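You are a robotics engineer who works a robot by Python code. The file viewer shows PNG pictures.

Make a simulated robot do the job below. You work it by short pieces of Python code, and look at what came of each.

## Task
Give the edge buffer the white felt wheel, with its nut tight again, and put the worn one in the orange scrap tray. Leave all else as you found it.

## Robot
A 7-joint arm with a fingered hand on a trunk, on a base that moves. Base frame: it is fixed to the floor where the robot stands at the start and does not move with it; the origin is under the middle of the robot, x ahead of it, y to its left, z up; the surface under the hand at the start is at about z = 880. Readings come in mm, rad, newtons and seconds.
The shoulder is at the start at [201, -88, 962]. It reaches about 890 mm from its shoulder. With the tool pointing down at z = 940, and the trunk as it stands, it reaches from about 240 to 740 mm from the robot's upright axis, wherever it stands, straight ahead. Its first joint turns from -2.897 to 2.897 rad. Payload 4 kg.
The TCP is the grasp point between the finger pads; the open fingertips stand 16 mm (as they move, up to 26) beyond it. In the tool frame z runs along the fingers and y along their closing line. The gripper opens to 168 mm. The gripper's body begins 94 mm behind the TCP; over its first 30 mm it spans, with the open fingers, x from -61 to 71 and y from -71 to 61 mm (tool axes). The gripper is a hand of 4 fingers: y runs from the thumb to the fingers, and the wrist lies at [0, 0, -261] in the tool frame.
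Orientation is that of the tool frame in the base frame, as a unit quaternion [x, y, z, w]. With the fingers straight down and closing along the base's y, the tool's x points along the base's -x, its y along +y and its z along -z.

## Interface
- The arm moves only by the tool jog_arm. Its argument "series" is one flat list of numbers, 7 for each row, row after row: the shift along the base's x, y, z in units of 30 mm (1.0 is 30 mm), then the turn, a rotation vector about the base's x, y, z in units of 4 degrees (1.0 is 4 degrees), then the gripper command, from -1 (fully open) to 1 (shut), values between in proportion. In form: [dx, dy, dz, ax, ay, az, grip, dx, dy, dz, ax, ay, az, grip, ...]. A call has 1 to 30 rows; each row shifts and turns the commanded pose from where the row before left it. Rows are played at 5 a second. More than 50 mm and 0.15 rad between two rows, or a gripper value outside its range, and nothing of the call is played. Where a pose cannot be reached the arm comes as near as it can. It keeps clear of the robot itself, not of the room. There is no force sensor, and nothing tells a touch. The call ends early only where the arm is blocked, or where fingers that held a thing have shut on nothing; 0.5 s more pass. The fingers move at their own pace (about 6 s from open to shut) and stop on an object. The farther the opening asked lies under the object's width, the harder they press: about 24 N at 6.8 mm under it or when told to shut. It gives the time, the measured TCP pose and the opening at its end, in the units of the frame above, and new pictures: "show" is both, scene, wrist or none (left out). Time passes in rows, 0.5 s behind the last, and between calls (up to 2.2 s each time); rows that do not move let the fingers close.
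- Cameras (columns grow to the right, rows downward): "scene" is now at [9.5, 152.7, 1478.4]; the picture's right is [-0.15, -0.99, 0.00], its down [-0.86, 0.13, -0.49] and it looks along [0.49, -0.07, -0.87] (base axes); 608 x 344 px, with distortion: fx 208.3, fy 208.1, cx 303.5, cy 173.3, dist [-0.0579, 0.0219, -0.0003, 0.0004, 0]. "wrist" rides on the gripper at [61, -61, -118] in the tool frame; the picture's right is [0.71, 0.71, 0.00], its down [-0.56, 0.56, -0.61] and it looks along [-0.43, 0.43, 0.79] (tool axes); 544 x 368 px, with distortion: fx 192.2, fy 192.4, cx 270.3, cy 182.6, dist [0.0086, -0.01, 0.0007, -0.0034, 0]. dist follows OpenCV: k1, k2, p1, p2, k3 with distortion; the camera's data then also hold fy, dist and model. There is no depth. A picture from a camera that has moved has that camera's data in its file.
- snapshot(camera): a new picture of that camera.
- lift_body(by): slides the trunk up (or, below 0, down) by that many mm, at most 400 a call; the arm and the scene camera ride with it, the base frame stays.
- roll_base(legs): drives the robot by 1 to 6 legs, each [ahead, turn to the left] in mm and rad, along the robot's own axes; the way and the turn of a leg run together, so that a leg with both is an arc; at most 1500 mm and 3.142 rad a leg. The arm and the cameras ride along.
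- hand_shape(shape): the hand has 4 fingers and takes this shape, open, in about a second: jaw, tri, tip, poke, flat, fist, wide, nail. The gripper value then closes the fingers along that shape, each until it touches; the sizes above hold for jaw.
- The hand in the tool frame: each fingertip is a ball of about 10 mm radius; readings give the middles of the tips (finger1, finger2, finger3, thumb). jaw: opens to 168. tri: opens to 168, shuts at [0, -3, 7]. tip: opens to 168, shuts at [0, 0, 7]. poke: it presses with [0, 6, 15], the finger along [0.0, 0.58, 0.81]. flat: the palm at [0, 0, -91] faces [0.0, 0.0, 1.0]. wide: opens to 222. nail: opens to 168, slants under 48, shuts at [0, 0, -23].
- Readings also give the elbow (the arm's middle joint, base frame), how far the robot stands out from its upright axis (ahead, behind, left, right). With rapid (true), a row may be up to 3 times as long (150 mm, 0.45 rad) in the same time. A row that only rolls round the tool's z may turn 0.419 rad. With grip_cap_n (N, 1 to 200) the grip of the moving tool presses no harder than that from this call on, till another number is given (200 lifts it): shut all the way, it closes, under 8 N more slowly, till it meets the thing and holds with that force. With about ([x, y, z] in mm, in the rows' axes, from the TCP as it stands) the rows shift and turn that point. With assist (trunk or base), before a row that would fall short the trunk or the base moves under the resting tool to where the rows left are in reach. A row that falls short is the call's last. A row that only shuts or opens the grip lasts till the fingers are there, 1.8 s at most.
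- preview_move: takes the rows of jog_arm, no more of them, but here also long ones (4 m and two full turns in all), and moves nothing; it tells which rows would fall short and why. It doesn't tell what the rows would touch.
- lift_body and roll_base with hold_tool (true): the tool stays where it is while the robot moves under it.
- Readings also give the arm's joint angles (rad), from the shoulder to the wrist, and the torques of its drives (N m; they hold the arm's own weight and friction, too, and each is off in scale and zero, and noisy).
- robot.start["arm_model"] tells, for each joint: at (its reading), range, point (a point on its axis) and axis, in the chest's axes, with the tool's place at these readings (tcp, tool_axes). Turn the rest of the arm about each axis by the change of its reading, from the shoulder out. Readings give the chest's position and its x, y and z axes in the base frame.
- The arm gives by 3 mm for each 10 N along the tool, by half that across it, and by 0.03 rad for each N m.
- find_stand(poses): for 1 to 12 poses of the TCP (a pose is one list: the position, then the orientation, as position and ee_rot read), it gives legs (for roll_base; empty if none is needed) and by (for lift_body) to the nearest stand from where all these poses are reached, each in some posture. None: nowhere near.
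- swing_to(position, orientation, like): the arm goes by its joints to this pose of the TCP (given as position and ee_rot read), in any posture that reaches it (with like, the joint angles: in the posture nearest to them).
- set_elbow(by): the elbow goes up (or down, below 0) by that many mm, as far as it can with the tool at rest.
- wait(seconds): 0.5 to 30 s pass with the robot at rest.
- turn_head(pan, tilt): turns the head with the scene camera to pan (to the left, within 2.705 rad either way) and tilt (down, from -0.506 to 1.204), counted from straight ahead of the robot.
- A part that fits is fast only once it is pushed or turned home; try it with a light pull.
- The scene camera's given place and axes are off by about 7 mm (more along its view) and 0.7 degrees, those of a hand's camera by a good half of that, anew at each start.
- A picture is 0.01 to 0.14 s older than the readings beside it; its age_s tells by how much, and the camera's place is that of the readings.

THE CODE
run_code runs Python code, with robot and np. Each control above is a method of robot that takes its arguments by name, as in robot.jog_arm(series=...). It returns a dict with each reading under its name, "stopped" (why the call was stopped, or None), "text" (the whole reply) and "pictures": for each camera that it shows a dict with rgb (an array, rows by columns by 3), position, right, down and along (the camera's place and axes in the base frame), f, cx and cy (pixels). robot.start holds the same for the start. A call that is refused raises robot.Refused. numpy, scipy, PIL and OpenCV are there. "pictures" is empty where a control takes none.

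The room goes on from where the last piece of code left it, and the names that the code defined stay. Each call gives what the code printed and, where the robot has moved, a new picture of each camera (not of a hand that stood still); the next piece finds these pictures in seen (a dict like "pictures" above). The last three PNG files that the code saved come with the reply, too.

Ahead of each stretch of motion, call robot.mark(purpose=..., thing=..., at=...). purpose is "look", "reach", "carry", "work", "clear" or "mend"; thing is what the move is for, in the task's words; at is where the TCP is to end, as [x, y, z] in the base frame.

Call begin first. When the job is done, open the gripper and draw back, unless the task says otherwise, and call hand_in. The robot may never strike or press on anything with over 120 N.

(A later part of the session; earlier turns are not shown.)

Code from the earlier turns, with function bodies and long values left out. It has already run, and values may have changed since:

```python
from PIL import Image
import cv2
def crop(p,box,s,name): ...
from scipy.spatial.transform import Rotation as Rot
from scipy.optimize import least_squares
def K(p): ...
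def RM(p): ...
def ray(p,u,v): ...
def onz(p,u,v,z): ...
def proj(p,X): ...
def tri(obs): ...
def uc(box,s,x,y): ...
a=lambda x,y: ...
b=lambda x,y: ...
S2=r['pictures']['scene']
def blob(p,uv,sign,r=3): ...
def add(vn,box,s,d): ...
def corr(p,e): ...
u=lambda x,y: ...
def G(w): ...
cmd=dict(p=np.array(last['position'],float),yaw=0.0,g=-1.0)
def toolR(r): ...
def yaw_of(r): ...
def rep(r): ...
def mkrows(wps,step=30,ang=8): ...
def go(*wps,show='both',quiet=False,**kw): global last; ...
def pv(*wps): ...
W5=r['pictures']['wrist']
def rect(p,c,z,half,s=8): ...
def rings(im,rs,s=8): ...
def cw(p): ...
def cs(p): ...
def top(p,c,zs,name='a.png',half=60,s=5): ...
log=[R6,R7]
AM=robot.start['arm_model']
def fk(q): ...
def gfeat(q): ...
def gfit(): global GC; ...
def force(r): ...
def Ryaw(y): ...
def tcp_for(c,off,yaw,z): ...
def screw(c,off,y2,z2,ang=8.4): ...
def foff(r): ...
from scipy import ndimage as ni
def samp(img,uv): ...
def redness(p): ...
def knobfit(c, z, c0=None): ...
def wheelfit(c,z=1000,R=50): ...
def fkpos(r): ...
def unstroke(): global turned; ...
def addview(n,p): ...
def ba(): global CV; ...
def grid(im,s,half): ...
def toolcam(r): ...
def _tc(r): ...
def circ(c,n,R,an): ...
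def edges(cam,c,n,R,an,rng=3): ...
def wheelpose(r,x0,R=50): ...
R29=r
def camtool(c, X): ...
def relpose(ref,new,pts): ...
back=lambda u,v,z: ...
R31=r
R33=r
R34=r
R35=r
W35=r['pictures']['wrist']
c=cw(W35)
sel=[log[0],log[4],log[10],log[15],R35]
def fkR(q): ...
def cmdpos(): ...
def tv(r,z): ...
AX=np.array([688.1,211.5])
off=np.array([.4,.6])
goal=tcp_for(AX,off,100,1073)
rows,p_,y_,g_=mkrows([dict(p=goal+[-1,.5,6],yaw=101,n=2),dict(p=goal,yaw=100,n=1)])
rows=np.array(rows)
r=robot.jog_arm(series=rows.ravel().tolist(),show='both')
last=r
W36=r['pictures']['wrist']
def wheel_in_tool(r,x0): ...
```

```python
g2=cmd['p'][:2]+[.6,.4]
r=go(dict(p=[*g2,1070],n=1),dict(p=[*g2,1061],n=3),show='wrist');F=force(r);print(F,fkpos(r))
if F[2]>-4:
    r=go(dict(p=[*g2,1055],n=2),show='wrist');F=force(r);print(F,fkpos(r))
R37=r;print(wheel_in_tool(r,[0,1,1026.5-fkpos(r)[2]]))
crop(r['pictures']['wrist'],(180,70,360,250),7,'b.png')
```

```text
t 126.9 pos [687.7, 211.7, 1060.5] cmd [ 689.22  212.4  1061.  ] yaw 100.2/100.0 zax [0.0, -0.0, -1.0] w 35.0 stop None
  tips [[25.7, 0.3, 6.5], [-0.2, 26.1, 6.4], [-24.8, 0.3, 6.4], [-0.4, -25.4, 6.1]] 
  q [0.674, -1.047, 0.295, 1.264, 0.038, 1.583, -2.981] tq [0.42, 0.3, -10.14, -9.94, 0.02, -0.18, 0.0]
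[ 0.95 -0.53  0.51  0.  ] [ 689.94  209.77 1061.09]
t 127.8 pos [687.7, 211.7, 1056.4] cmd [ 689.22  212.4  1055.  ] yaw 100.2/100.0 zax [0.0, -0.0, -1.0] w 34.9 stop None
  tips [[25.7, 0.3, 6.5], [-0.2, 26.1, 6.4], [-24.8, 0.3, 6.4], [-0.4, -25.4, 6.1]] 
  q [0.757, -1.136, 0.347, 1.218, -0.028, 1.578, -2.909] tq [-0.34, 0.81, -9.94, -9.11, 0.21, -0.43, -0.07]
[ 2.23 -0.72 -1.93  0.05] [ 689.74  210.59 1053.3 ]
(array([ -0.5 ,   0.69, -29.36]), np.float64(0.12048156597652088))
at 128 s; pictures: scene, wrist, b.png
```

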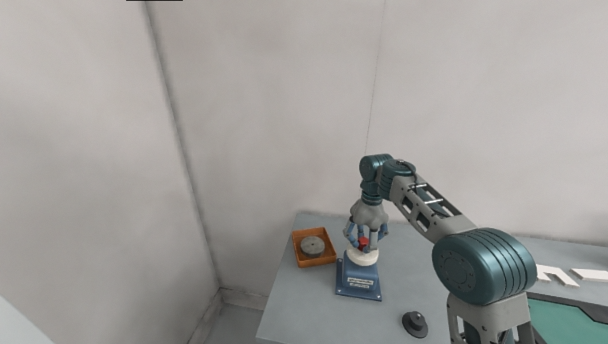

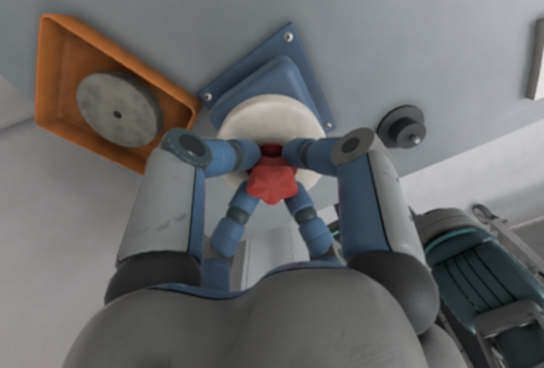

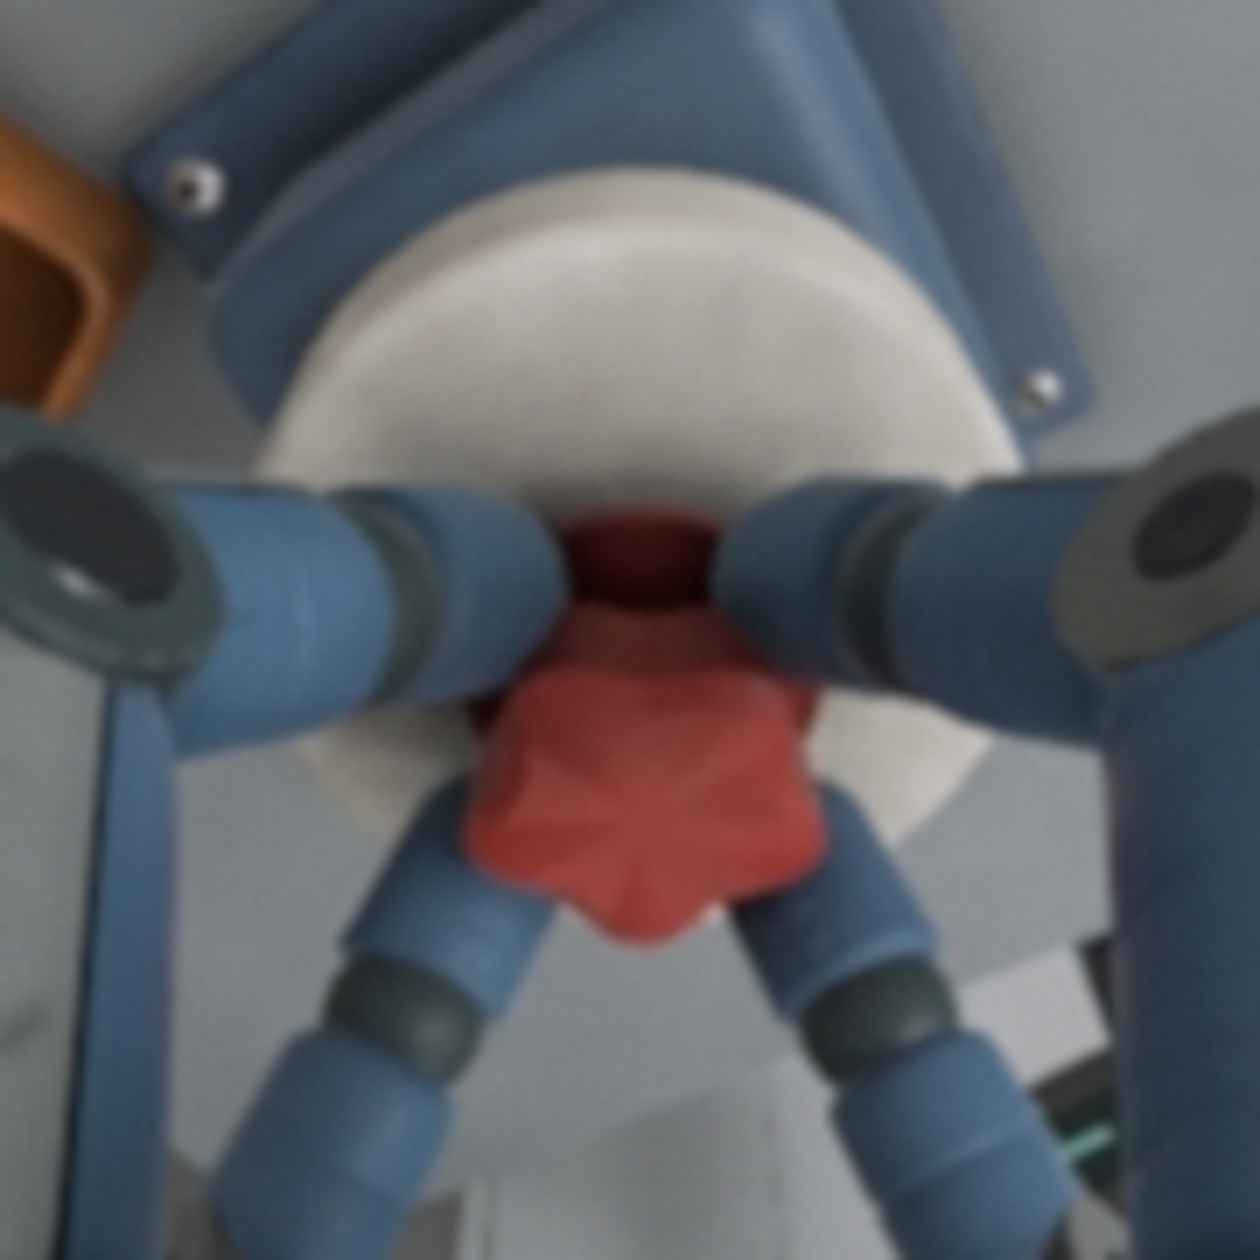

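```python
AX=np.array([688.4,211.7])
robot.mark(purpose='work',thing='nut',at=[*AX,1050])
def prev(*wps):
    t=robot.preview_move(series=[float(x) for x in np.ravel(mkrows(wps)[0])])['text'];ok=t.startswith('every row is in reach')
    if not ok: print(t)
    return ok
def knobphase(r):
    # angle of the lobes in the hand, from the silhouette and edges of the knob's top
    cam=toolcam(r);img=redness(cam);an=np.radians(45+np.arange(-100,101,3));rs=np.arange(11,27,.1);P=[]
    for a_ in an:
        X=np.c_[rs*np.cos(a_),1+rs*np.sin(a_),np.full(len(rs),4.)];g=ni.gaussian_filter1d(samp(img,proj(cam,X)),5,order=1);P.append(X[g.argmin(),:2])
    P=np.array(P);best=None
    for ph in (0,1.5,3,4.5):
        def f(x):
            q=P-x[:2];return np.hypot(*q.T)-(x[3]+1.9*np.cos(5*np.arctan2(q[:,1],q[:,0])-x[2]))
        s=least_squares(f,[0,1,ph,18],loss='soft_l1',f_scale=.3)
        if best is None or s.cost<best.cost: best=s
    return round(np.degrees(best.x[2]/5)%72,1)
def st(r): print('t',r['t'],'yaw %.1f/%.1f'%(yaw_of(r),cmd['yaw']),'cmd',cmd['p'],r['position'],'fk',fkpos(r),'F',force(r),'tq7',r['joint torques'][6],'ph',knobphase(r),'off',foff(r),'w',r['grip_width'],'wheel',wheel_in_tool(r,[0,1,1026.5-fkpos(r)[2]])[0],'q',r['joint angles'],'SHORT' if 'out of reach' in r['text'] else '')
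log2=[R37];st(R37);tin=0
r=go(dict(p=[*cmd['p'][:2]-[.3,.2],1053.2],yaw=93,n=1),dict(p=[*AX,1053],yaw=52,n=5),dict(yaw=-80,ang=15),show='wrist',quiet=True);log2.append(r);st(r);tin+=180
w=[dict(p=[*AX,1052.4],yaw=-88,n=1),dict(yaw=-272,ang=17)]
if prev(*w) and abs(force(r)[3])<.3:
    r=go(*w,show='wrist',quiet=True);log2.append(r);st(r);tin+=192
crop(r['pictures']['wrist'],(180,70,360,250),7,'b.png')
```

```text
t 127.8 yaw 100.2/100.0 cmd [ 689.22  212.4  1055.  ] [687.7, 211.7, 1056.4] fk [ 689.74  210.59 1053.3 ] F [ 2.23 -0.72 -1.93  0.05] tq7 -0.07 ph 42.7 off [0.45 0.35] w 34.9 wheel [ -0.5    0.69 -29.36] q [0.757, -1.136, 0.347, 1.218, -0.028, 1.578, -2.909] 
t 131.4 yaw -80.4/-80.0 cmd [ 688.4  211.7 1053. ] [687.0, 211.2, 1054.7] fk [ 689.52  209.9  1052.32] F [ 4.5   2.79 -5.02 -0.05] tq7 0.06 ph 44.7 off [0.45 0.35] w 35.3 wheel [ -0.28   1.68 -28.04] q [0.51, -1.012, 0.349, 1.218, 1.114, 1.576, -0.778] 
t 134.3 yaw 87.7/-272.0 cmd [ 688.4  211.7 1052.4] [688.4, 211.6, 1053.3] fk [ 689.67  210.39 1051.56] F [-0.68 -0.4  -2.39 -0.11] tq7 0.1 ph 43.3 off [0.45 0.35] w 35.0 wheel [ -0.4    0.56 -27.17] q [0.456, -0.962, 0.353, 1.215, 1.243, 1.567, 2.445]
at 134 s; pictures: scene, wrist, b.png
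```

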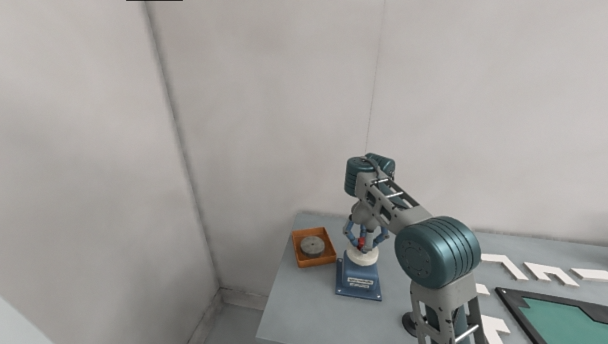

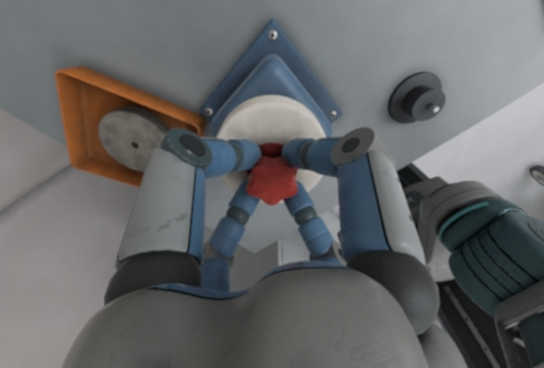

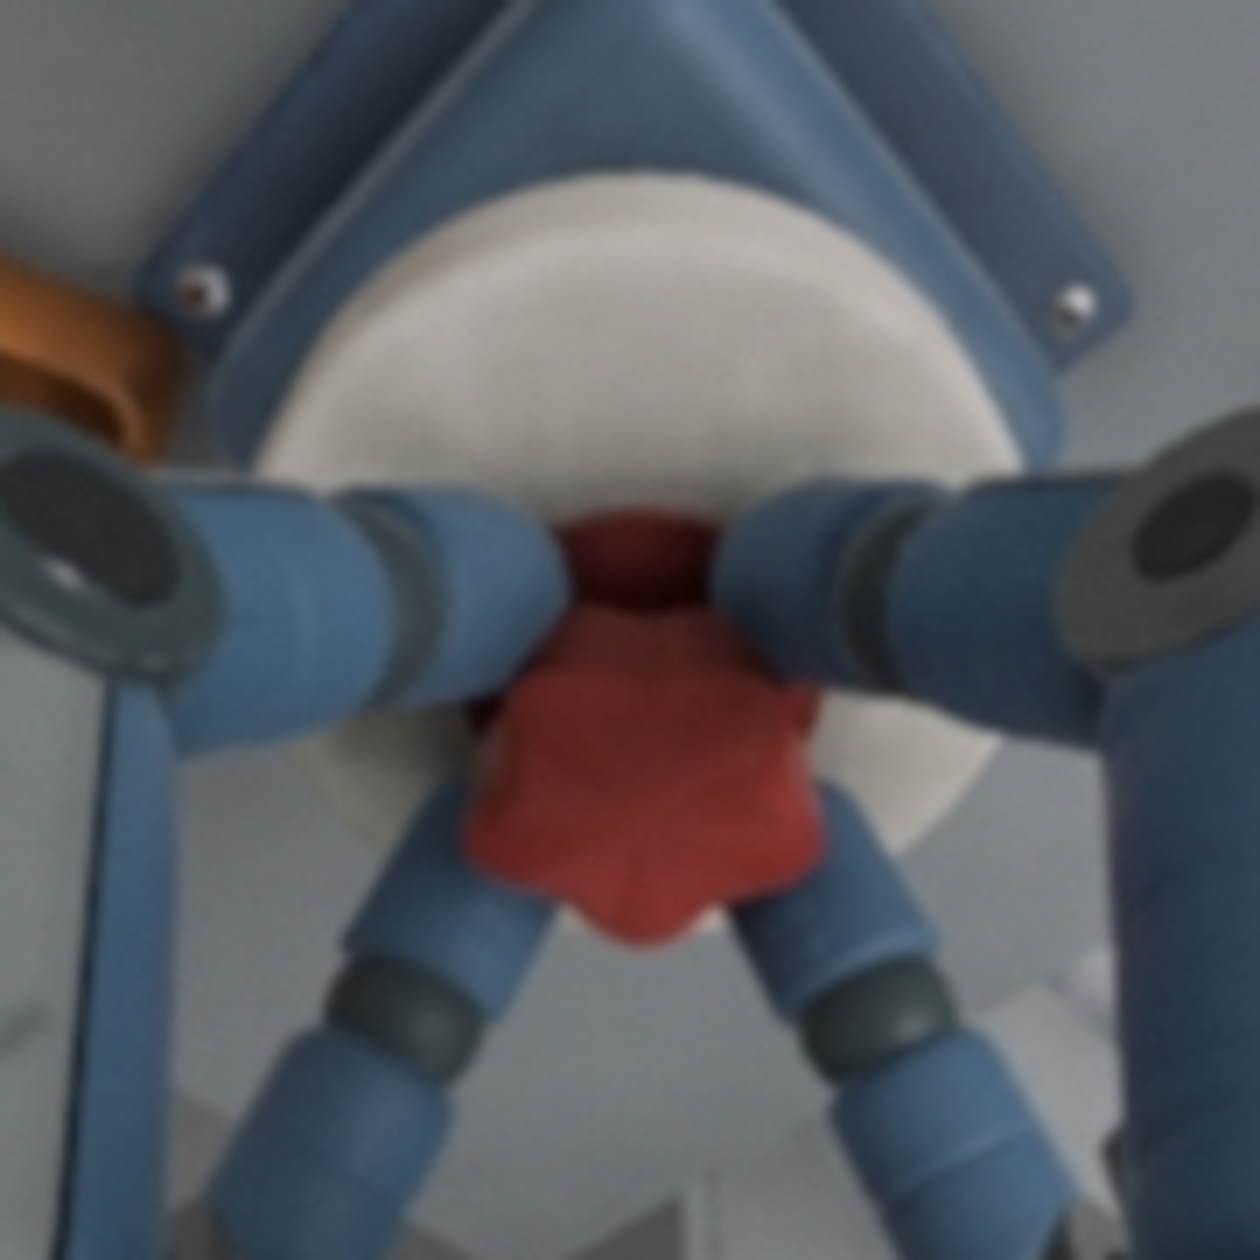

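```python
def regrip(y0,z):
    w=[dict(g=G(52),n=1),dict(p=[*AX,z],yaw=cmd['yaw']+6,n=1),dict(yaw=y0,ang=23.5),dict(g=1,n=1),dict(n=1)]
    assert prev(*w)
    r=go(*w,show='wrist',quiet=True);log2.append(r);st(r);assert 'out of reach' not in r['text'] and not r['stopped'];return r
def turn(y2,z,ang=19):
    global tin
    w=[dict(p=[*AX,z],yaw=cmd['yaw']-8,n=1),dict(yaw=y2,ang=ang)];assert prev(*w);tin+=cmd['yaw']-y2
    r=go(*w,show='wrist',quiet=True);log2.append(r);print('in',tin);st(r);assert 'out of reach' not in r['text'] and not r['stopped'];return r
AX=np.array([688.2,211.5])
for k in range(2):
    z=1055.5-tin/360*1.5
    regrip(128,z)
    r=turn(-72,z-1.2)
    if r['joint torques'][6]>.3: break
    r=turn(-272,z-2)
    if r['joint torques'][6]>.3: break
crop(r['pictures']['wrist'],(180,70,360,250),7,'b.png')
```

```text
t 141.6 yaw 127.8/128.0 cmd [ 688.2   211.5  1053.95] [689.2, 211.0, 1052.5] fk [ 688.42  209.33 1052.1 ] F [5.23 2.53 8.98 0.1 ] tq7 -0.09 ph 5.5 off [-0.5 -0.8] w 37.3 wheel [  0.19  -0.37 -27.09] q [0.428, -0.531, 0.337, 1.237, -1.229, 1.571, -2.468] 
in 572
t 144.3 yaw -72.2/-72.0 cmd [ 688.2   211.5  1052.75] [689.5, 212.5, 1051.9] fk [ 689.17  210.31 1051.39] F [ 2.06 -3.23  3.43 -0.1 ] tq7 0.08 ph 4.5 off [-0.5 -0.8] w 37.3 wheel [  0.44   0.67 -25.6 ] q [0.621, -0.974, 0.251, 1.358, -0.012, 1.529, 0.058] 
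in 772
t 147.6 yaw 87.9/-272.0 cmd [ 688.2   211.5  1051.95] [688.1, 210.1, 1051.0] fk [ 688.38  209.9  1049.34] F [ 6.38  3.75  7.76 -0.05] tq7 0.06 ph 6.0 off [-0.5 -0.8] w 37.2 wheel [  0.48  -0.55 -25.17] q [0.707, -1.19, 0.365, 1.206, 0.634, 1.578, 3.032] 
t 154.3 yaw 127.9/128.0 cmd [ 688.2   211.5  1052.28] [689.3, 210.4, 1053.0] fk [ 689.15  208.73 1050.62] F [1.56 1.43 3.48 0.03] tq7 -0.02 ph 38.9 off [-1.05 -0.95] w 36.4 wheel [  0.86  -0.33 -27.21] q [0.463, -0.579, 0.351, 1.222, -1.213, 1.571, -2.473] 
in 972
t 157.2 yaw -72.0/-72.0 cmd [ 688.2   211.5  1051.08] [687.0, 212.5, 1052.6] fk [ 688.87  210.31 1050.28] F [ 1.36 -4.11  0.33 -0.08] tq7 0.06 ph 39.8 off [-1.05 -0.5 ] w 36.4 wheel [  1.16   0.75 -25.93] q [0.695, -1.089, 0.297, 1.299, 0.106, 1.543, -0.021] 
in 1172
t 160.4 yaw 88.2/-272.0 cmd [ 688.2   211.5  1050.28] [688.8, 211.2, 1052.8] fk [ 688.62  209.14 1049.02] F [2.05 2.95 1.17 0.02] tq7 -0.02 ph 38.1 off [-1.05 -0.5 ] w 36.5 wheel [  1.2   -0.56 -25.22] q [0.709, -1.192, 0.361, 1.213, 0.627, 1.571, 3.032]
at 160 s; pictures: scene, wrist, b.png
```

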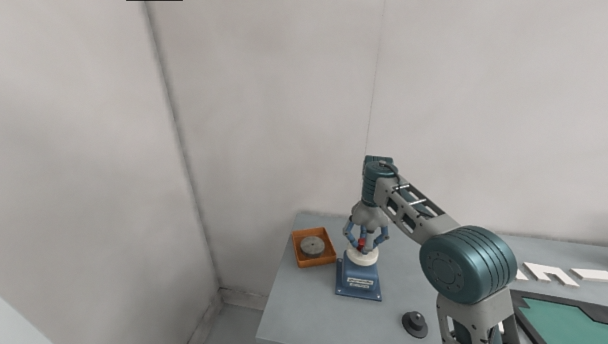

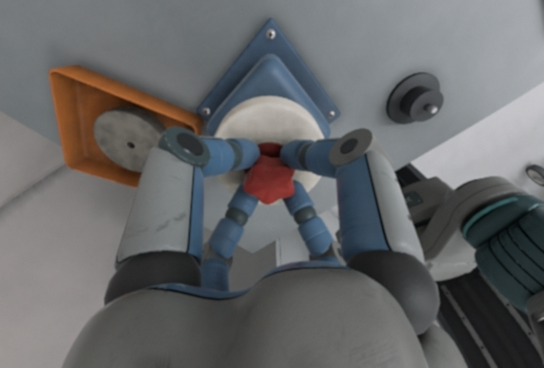

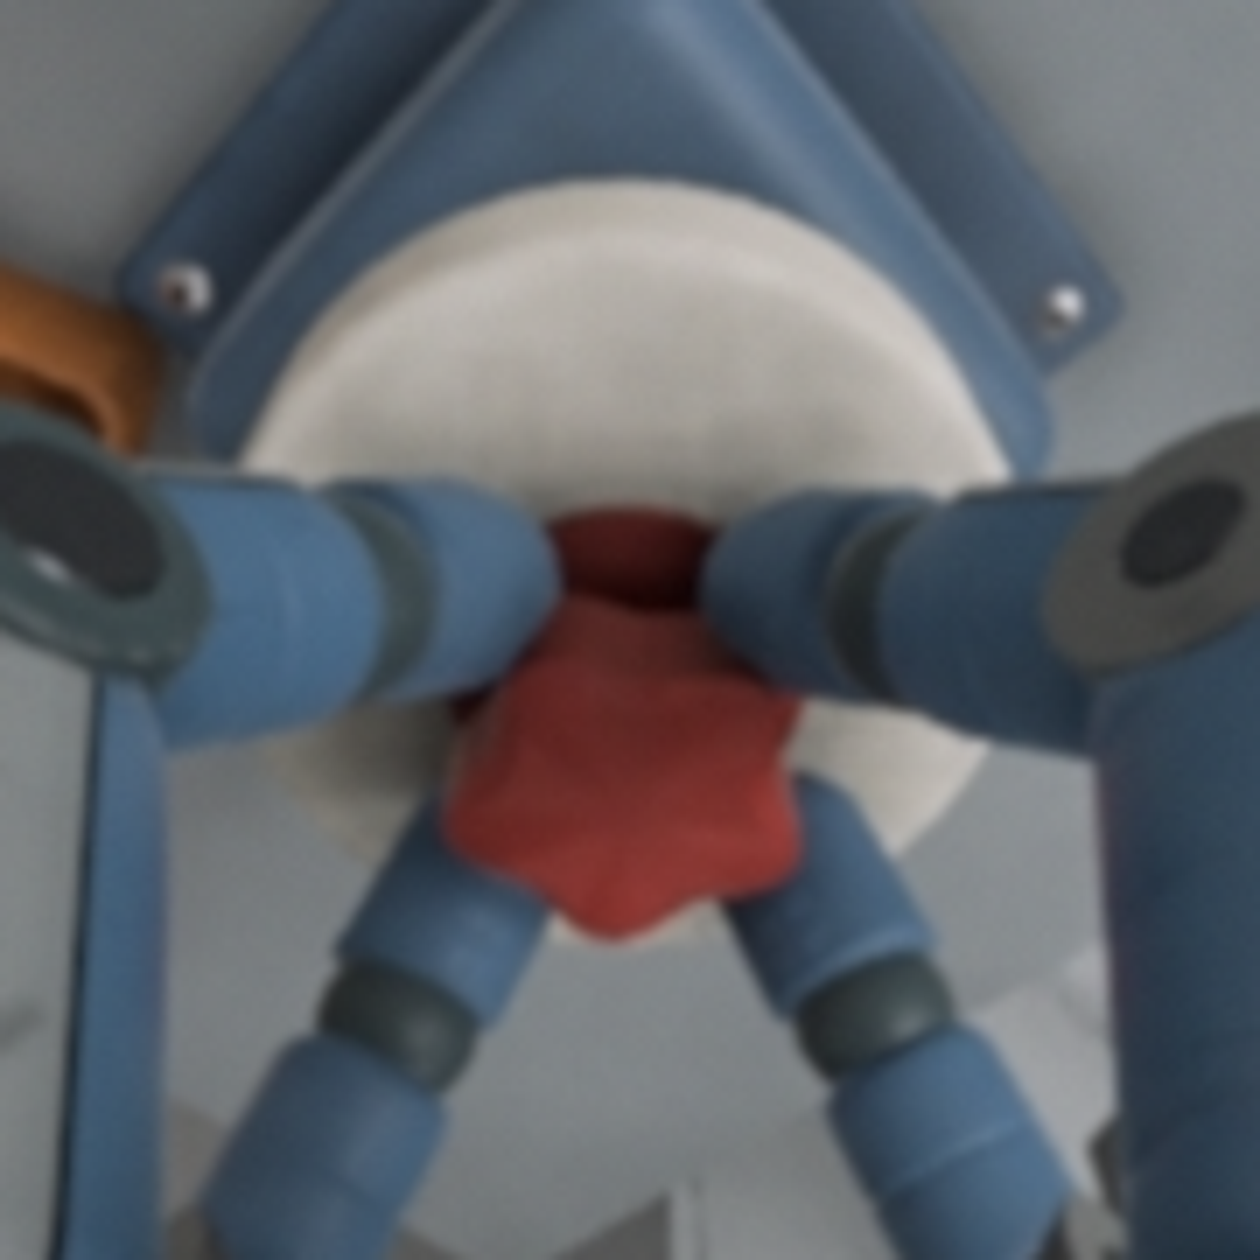

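```python
AX=np.array([688.1,211.9]);z=1050.5
regrip(128,z)
r=turn(0,z-.8)
while r['joint torques'][6]<.25 and cmd['yaw']>-240:
    z2=z-.3-(128-cmd['yaw']+32)/360*1.5
    r=go(dict(p=[*AX,z2],yaw=cmd['yaw']-32,n=4),show='wrist',quiet=True);tin+=32;log2.append(r);print('in',tin);st(r)
    if r['stopped'] or 'out of reach' in r['text'] or abs((knobphase(r)-knobphase(log2[-2])+36)%72-36)>6: break
crop(r['pictures']['wrist'],(180,70,360,250),7,'b.png')
```

```text
t 167.1 yaw 128.3/128.0 cmd [ 688.1  211.9 1050.5] [689.0, 212.0, 1051.8] fk [ 689.24  209.48 1049.12] F [-0.16  0.45  3.78 -0.04] tq7 0.06 ph 71.1 off [-1.05  0.9 ] w 34.3 wheel [  0.62   0.07 -24.7 ] q [0.483, -0.611, 0.363, 1.21, -1.208, 1.574, -2.473] 
in 1300
t 169.1 yaw 0.1/0.0 cmd [ 688.1  211.9 1049.7] [686.7, 212.0, 1051.3] fk [ 688.29  209.67 1048.33] F [ 3.23  0.59  0.2  -0.1 ] tq7 0.09 ph 68.8 off [-1.05  0.9 ] w 34.3 wheel [  1.5    0.87 -24.9 ] q [0.74, -1.04, 0.353, 1.227, -0.435, 1.564, -0.833] 
in 1332
t 170.7 yaw -31.7/-32.0 cmd [ 688.1   211.9  1049.53] [686.7, 212.5, 1051.0] fk [ 687.88  210.99 1047.79] F [ 2.82 -0.21 -3.08  0.01] tq7 -0.03 ph 69.0 off [-1.05  0.55] w 34.4 wheel [  1.4    1.07 -24.27] q [0.806, -1.185, 0.377, 1.194, -0.084, 1.576, -0.553] 
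in 1364
t 172.0 yaw -63.3/-64.0 cmd [ 688.1  211.9 1049.4] [687.5, 212.8, 1050.9] fk [ 688.71  210.3  1047.81] F [ 3.34 -3.02 -1.58 -0.09] tq7 0.09 ph 69.0 off [-1.05  0.55] w 34.3 wheel [  1.05   1.18 -24.18] q [0.733, -1.127, 0.326, 1.267, 0.073, 1.552, -0.14] 
in 1396
t 173.4 yaw -95.5/-96.0 cmd [ 688.1   211.9  1049.27] [688.0, 213.0, 1050.8] fk [ 689.09  210.75 1045.87] F [ 2.66 -2.68  0.29 -0.09] tq7 0.1 ph 69.2 off [-1.05  0.55] w 34.3 wheel [  0.95   1.11 -24.35] q [0.723, -1.117, 0.323, 1.278, 0.077, 1.546, 0.415] 
in 1428
t 174.7 yaw -127.4/-128.0 cmd [ 688.1   211.9  1049.13] [688.7, 213.3, 1049.9] fk [ 689.27  211.03 1045.82] F [ 1.12 -3.   -0.28 -0.21] tq7 0.21 ph 70.6 off [-1.05  0.9 ] w 34.6 wheel [  0.7    0.96 -24.1 ] q [0.709, -1.096, 0.311, 1.295, 0.051, 1.538, 0.993] 
in 1460
t 176.1 yaw -157.6/-160.0 cmd [ 688.1  211.9 1049. ] [688.9, 212.8, 1049.8] fk [ 689.49  210.15 1048.43] F [-0.66 -2.23 -0.96 -1.55] tq7 1.54 ph 12.3 off [-0.95 -0.4 ] w 34.8 wheel [  0.15   0.74 -23.64] q [0.613, -0.967, 0.246, 1.375, 0.003, 1.517, 1.534]
at 176 s; pictures: scene, wrist, b.png
```

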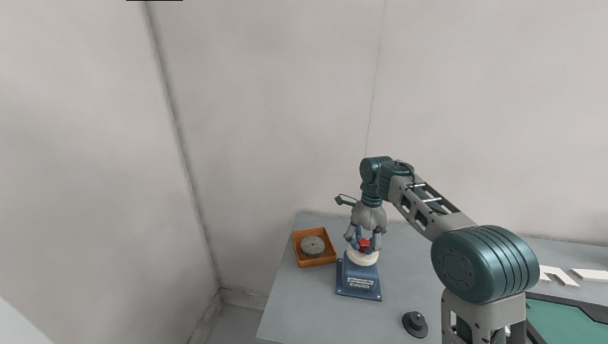

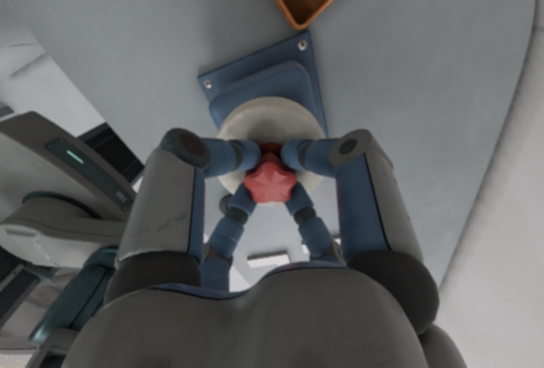

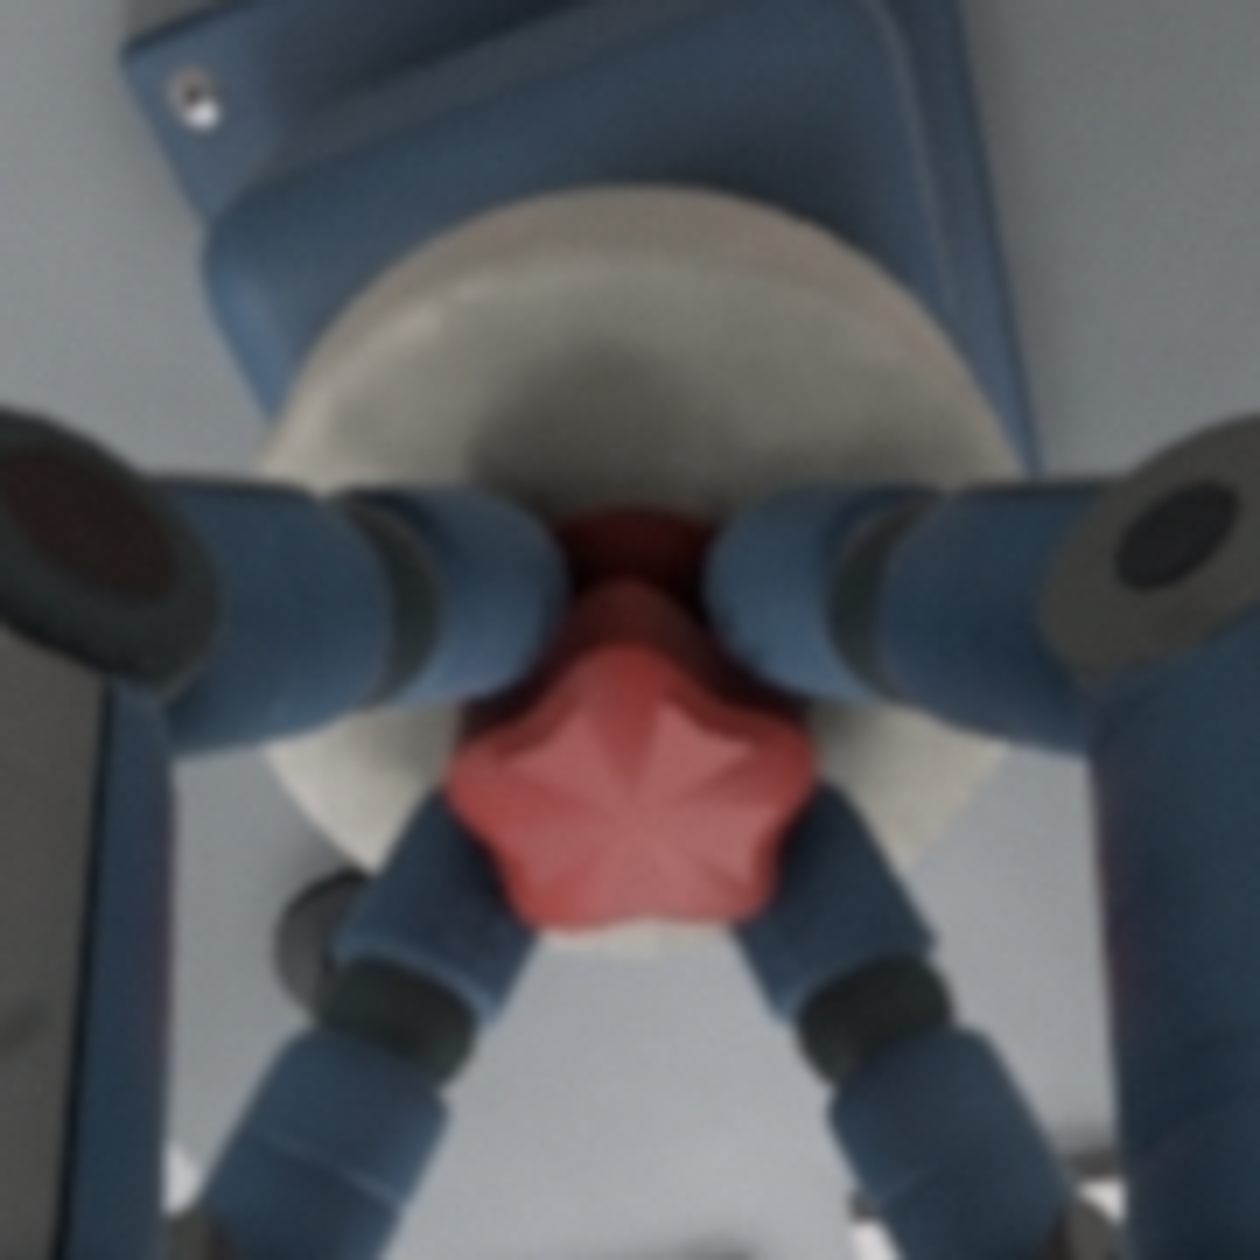

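```python
robot.mark(purpose='clear',thing='nut',at=[570,90,1135])
r=go(dict(g=G(70),n=1),dict(n=1),dict(p=[*AX,1090],g=G(110),n=2),show='wrist');R40=r;W40=r['pictures']['wrist']
w=[dict(p=[665,190,1122],g=-1,n=2),dict(p=[570,90,1135],n=5)];assert prev(*w)
r=go(*w);S41=r['pictures']['scene'];W41=r['pictures']['wrist']
top(W40,AX,((1026,[21,50]),(1055,[16,20])),s=6)
for p in (W5,W40):
    c=cw(p);k,ph,e=knobfit(c,1055);w_=wheelfit(c);d=AX-c['position'][:2];L=np.linalg.norm(d);d/=L;print(k,ph,w_,'rise %.1f'%((k-w_)@d*(c['position'][2]-1055)/L))
Image.fromarray(np.vstack([cv2.resize(p['rgb'][215:344,275:455],None,fx=6,fy=6,interpolation=cv2.INTER_CUBIC) for p in (S2,S41)])).save('b.png')
```

```text
t 178.1 pos [689.8, 210.7, 1091.7] cmd [ 688.1  211.9 1090. ] yaw -159.7/-160.0 zax [0.0039, 0.0007, -1.0] w 109.4 stop None
  tips [[64.2, -0.3, 6.6], [0.2, 63.9, 4.9], [-63.5, 0.0, 7.1], [-0.5, -63.7, 7.1]] 
  q [0.553, -0.89, 0.236, 1.243, 0.01, 1.658, 1.545] tq [-0.55, 0.51, -8.99, -9.88, 0.02, -0.02, 0.01]
t 180.0 pos [568.6, 90.4, 1133.4] cmd [ 570.   90. 1135.] yaw -159.7/-160.0 zax [0.0039, 0.0007, -1.0] w 167.5 stop None
  tips [[93.4, 0.2, 6.8], [-0.3, 93.1, 5.5], [-93.6, 0.3, 7.0], [0.3, -93.0, 7.5]] 
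  q [0.822, -0.967, -0.168, 1.56, 0.007, 1.745, 1.356] tq [-0.25, 0.57, -4.83, -9.79, -0.01, 0.02, 0.03]
[687.7 210.9] 32.79337986665233 [687.33 211.74] rise -0.5
[690.18 209.86] 71.84818735531921 [690.95 210.09] rise 1.0
at 180 s; pictures: scene, wrist, a.png, b.png
```

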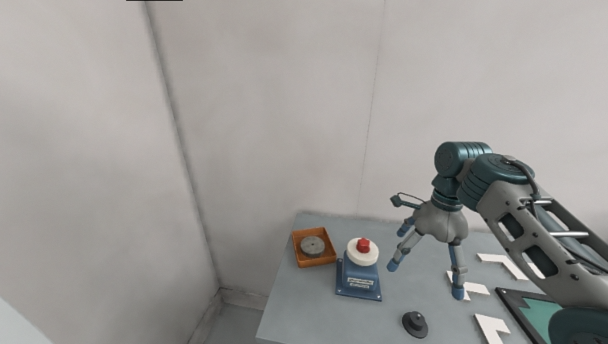

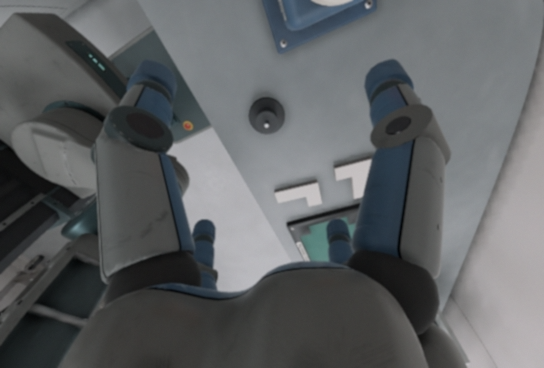

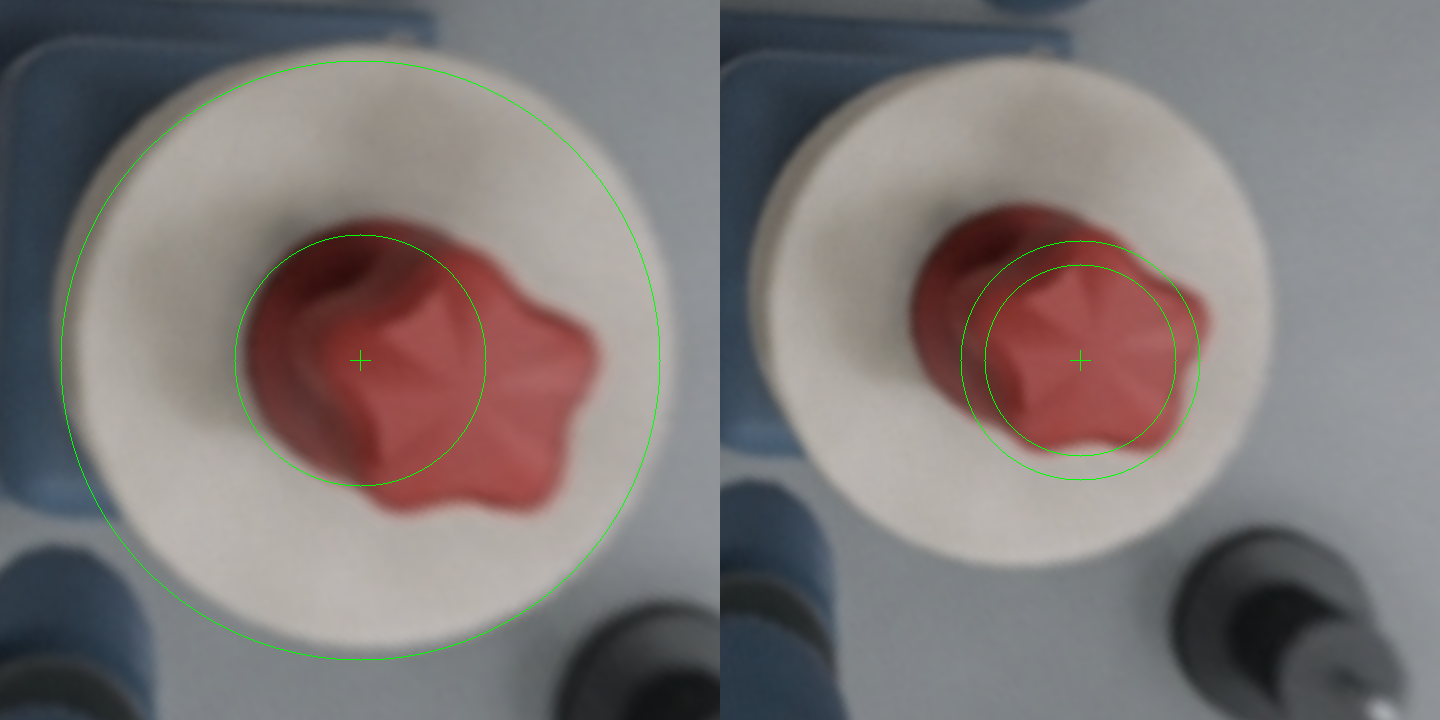

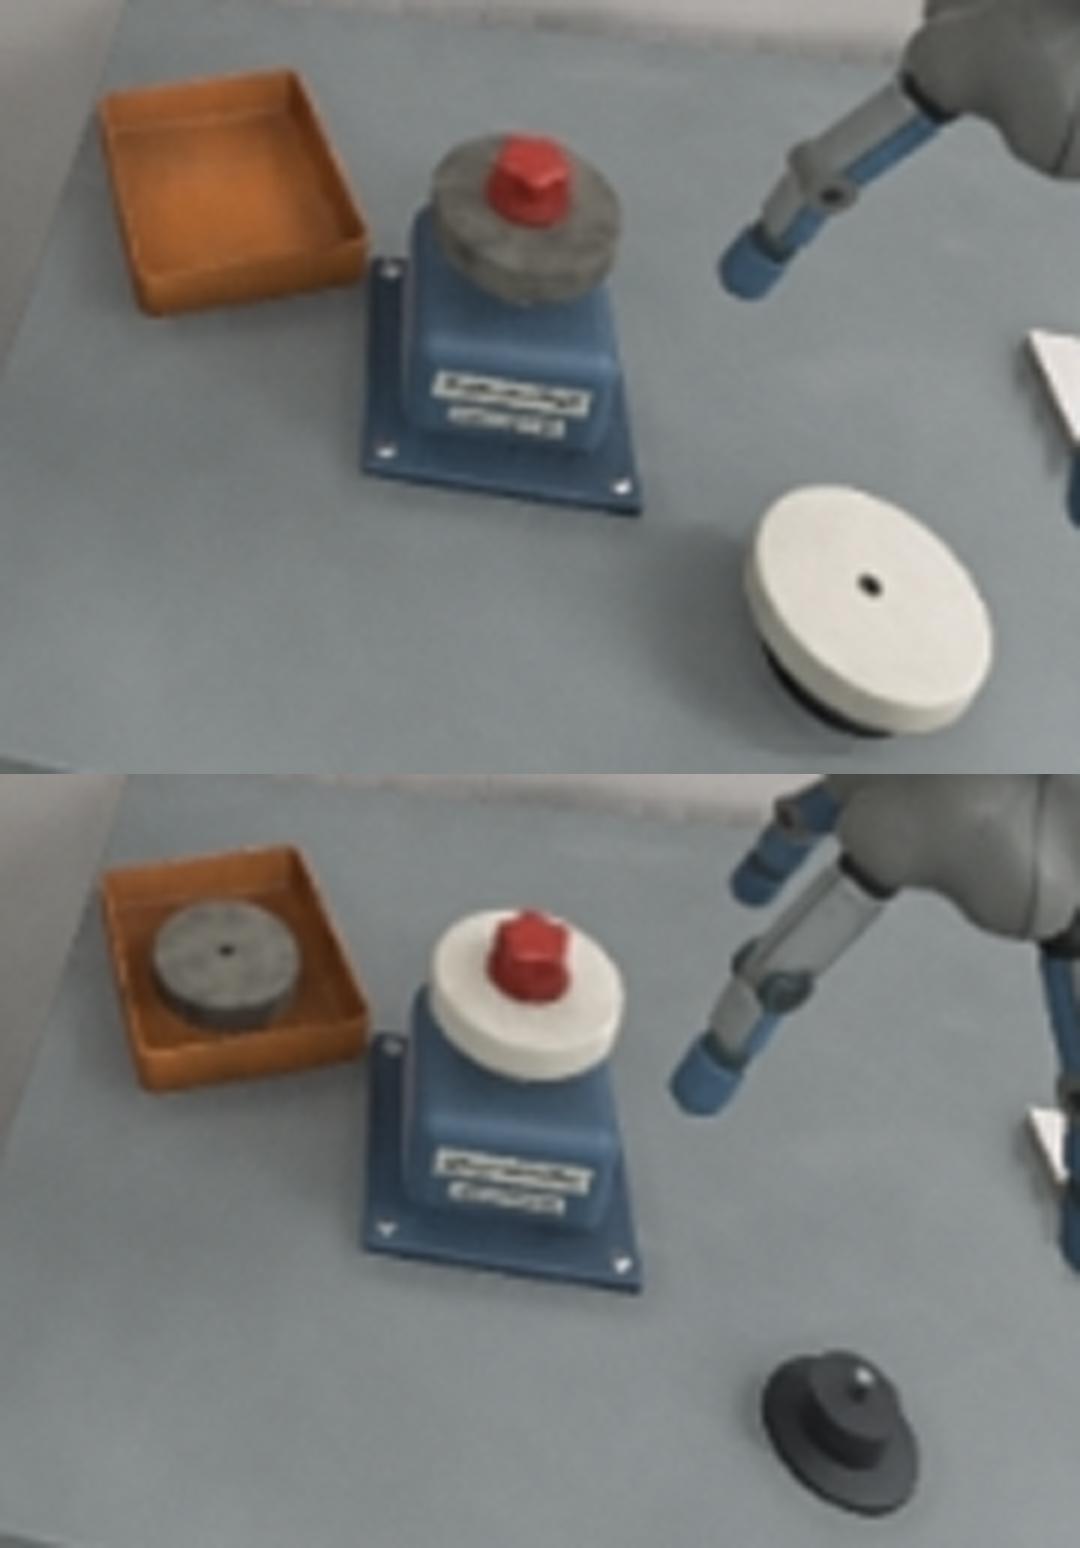

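Request:
hand_in()

```text
Handed in.
```

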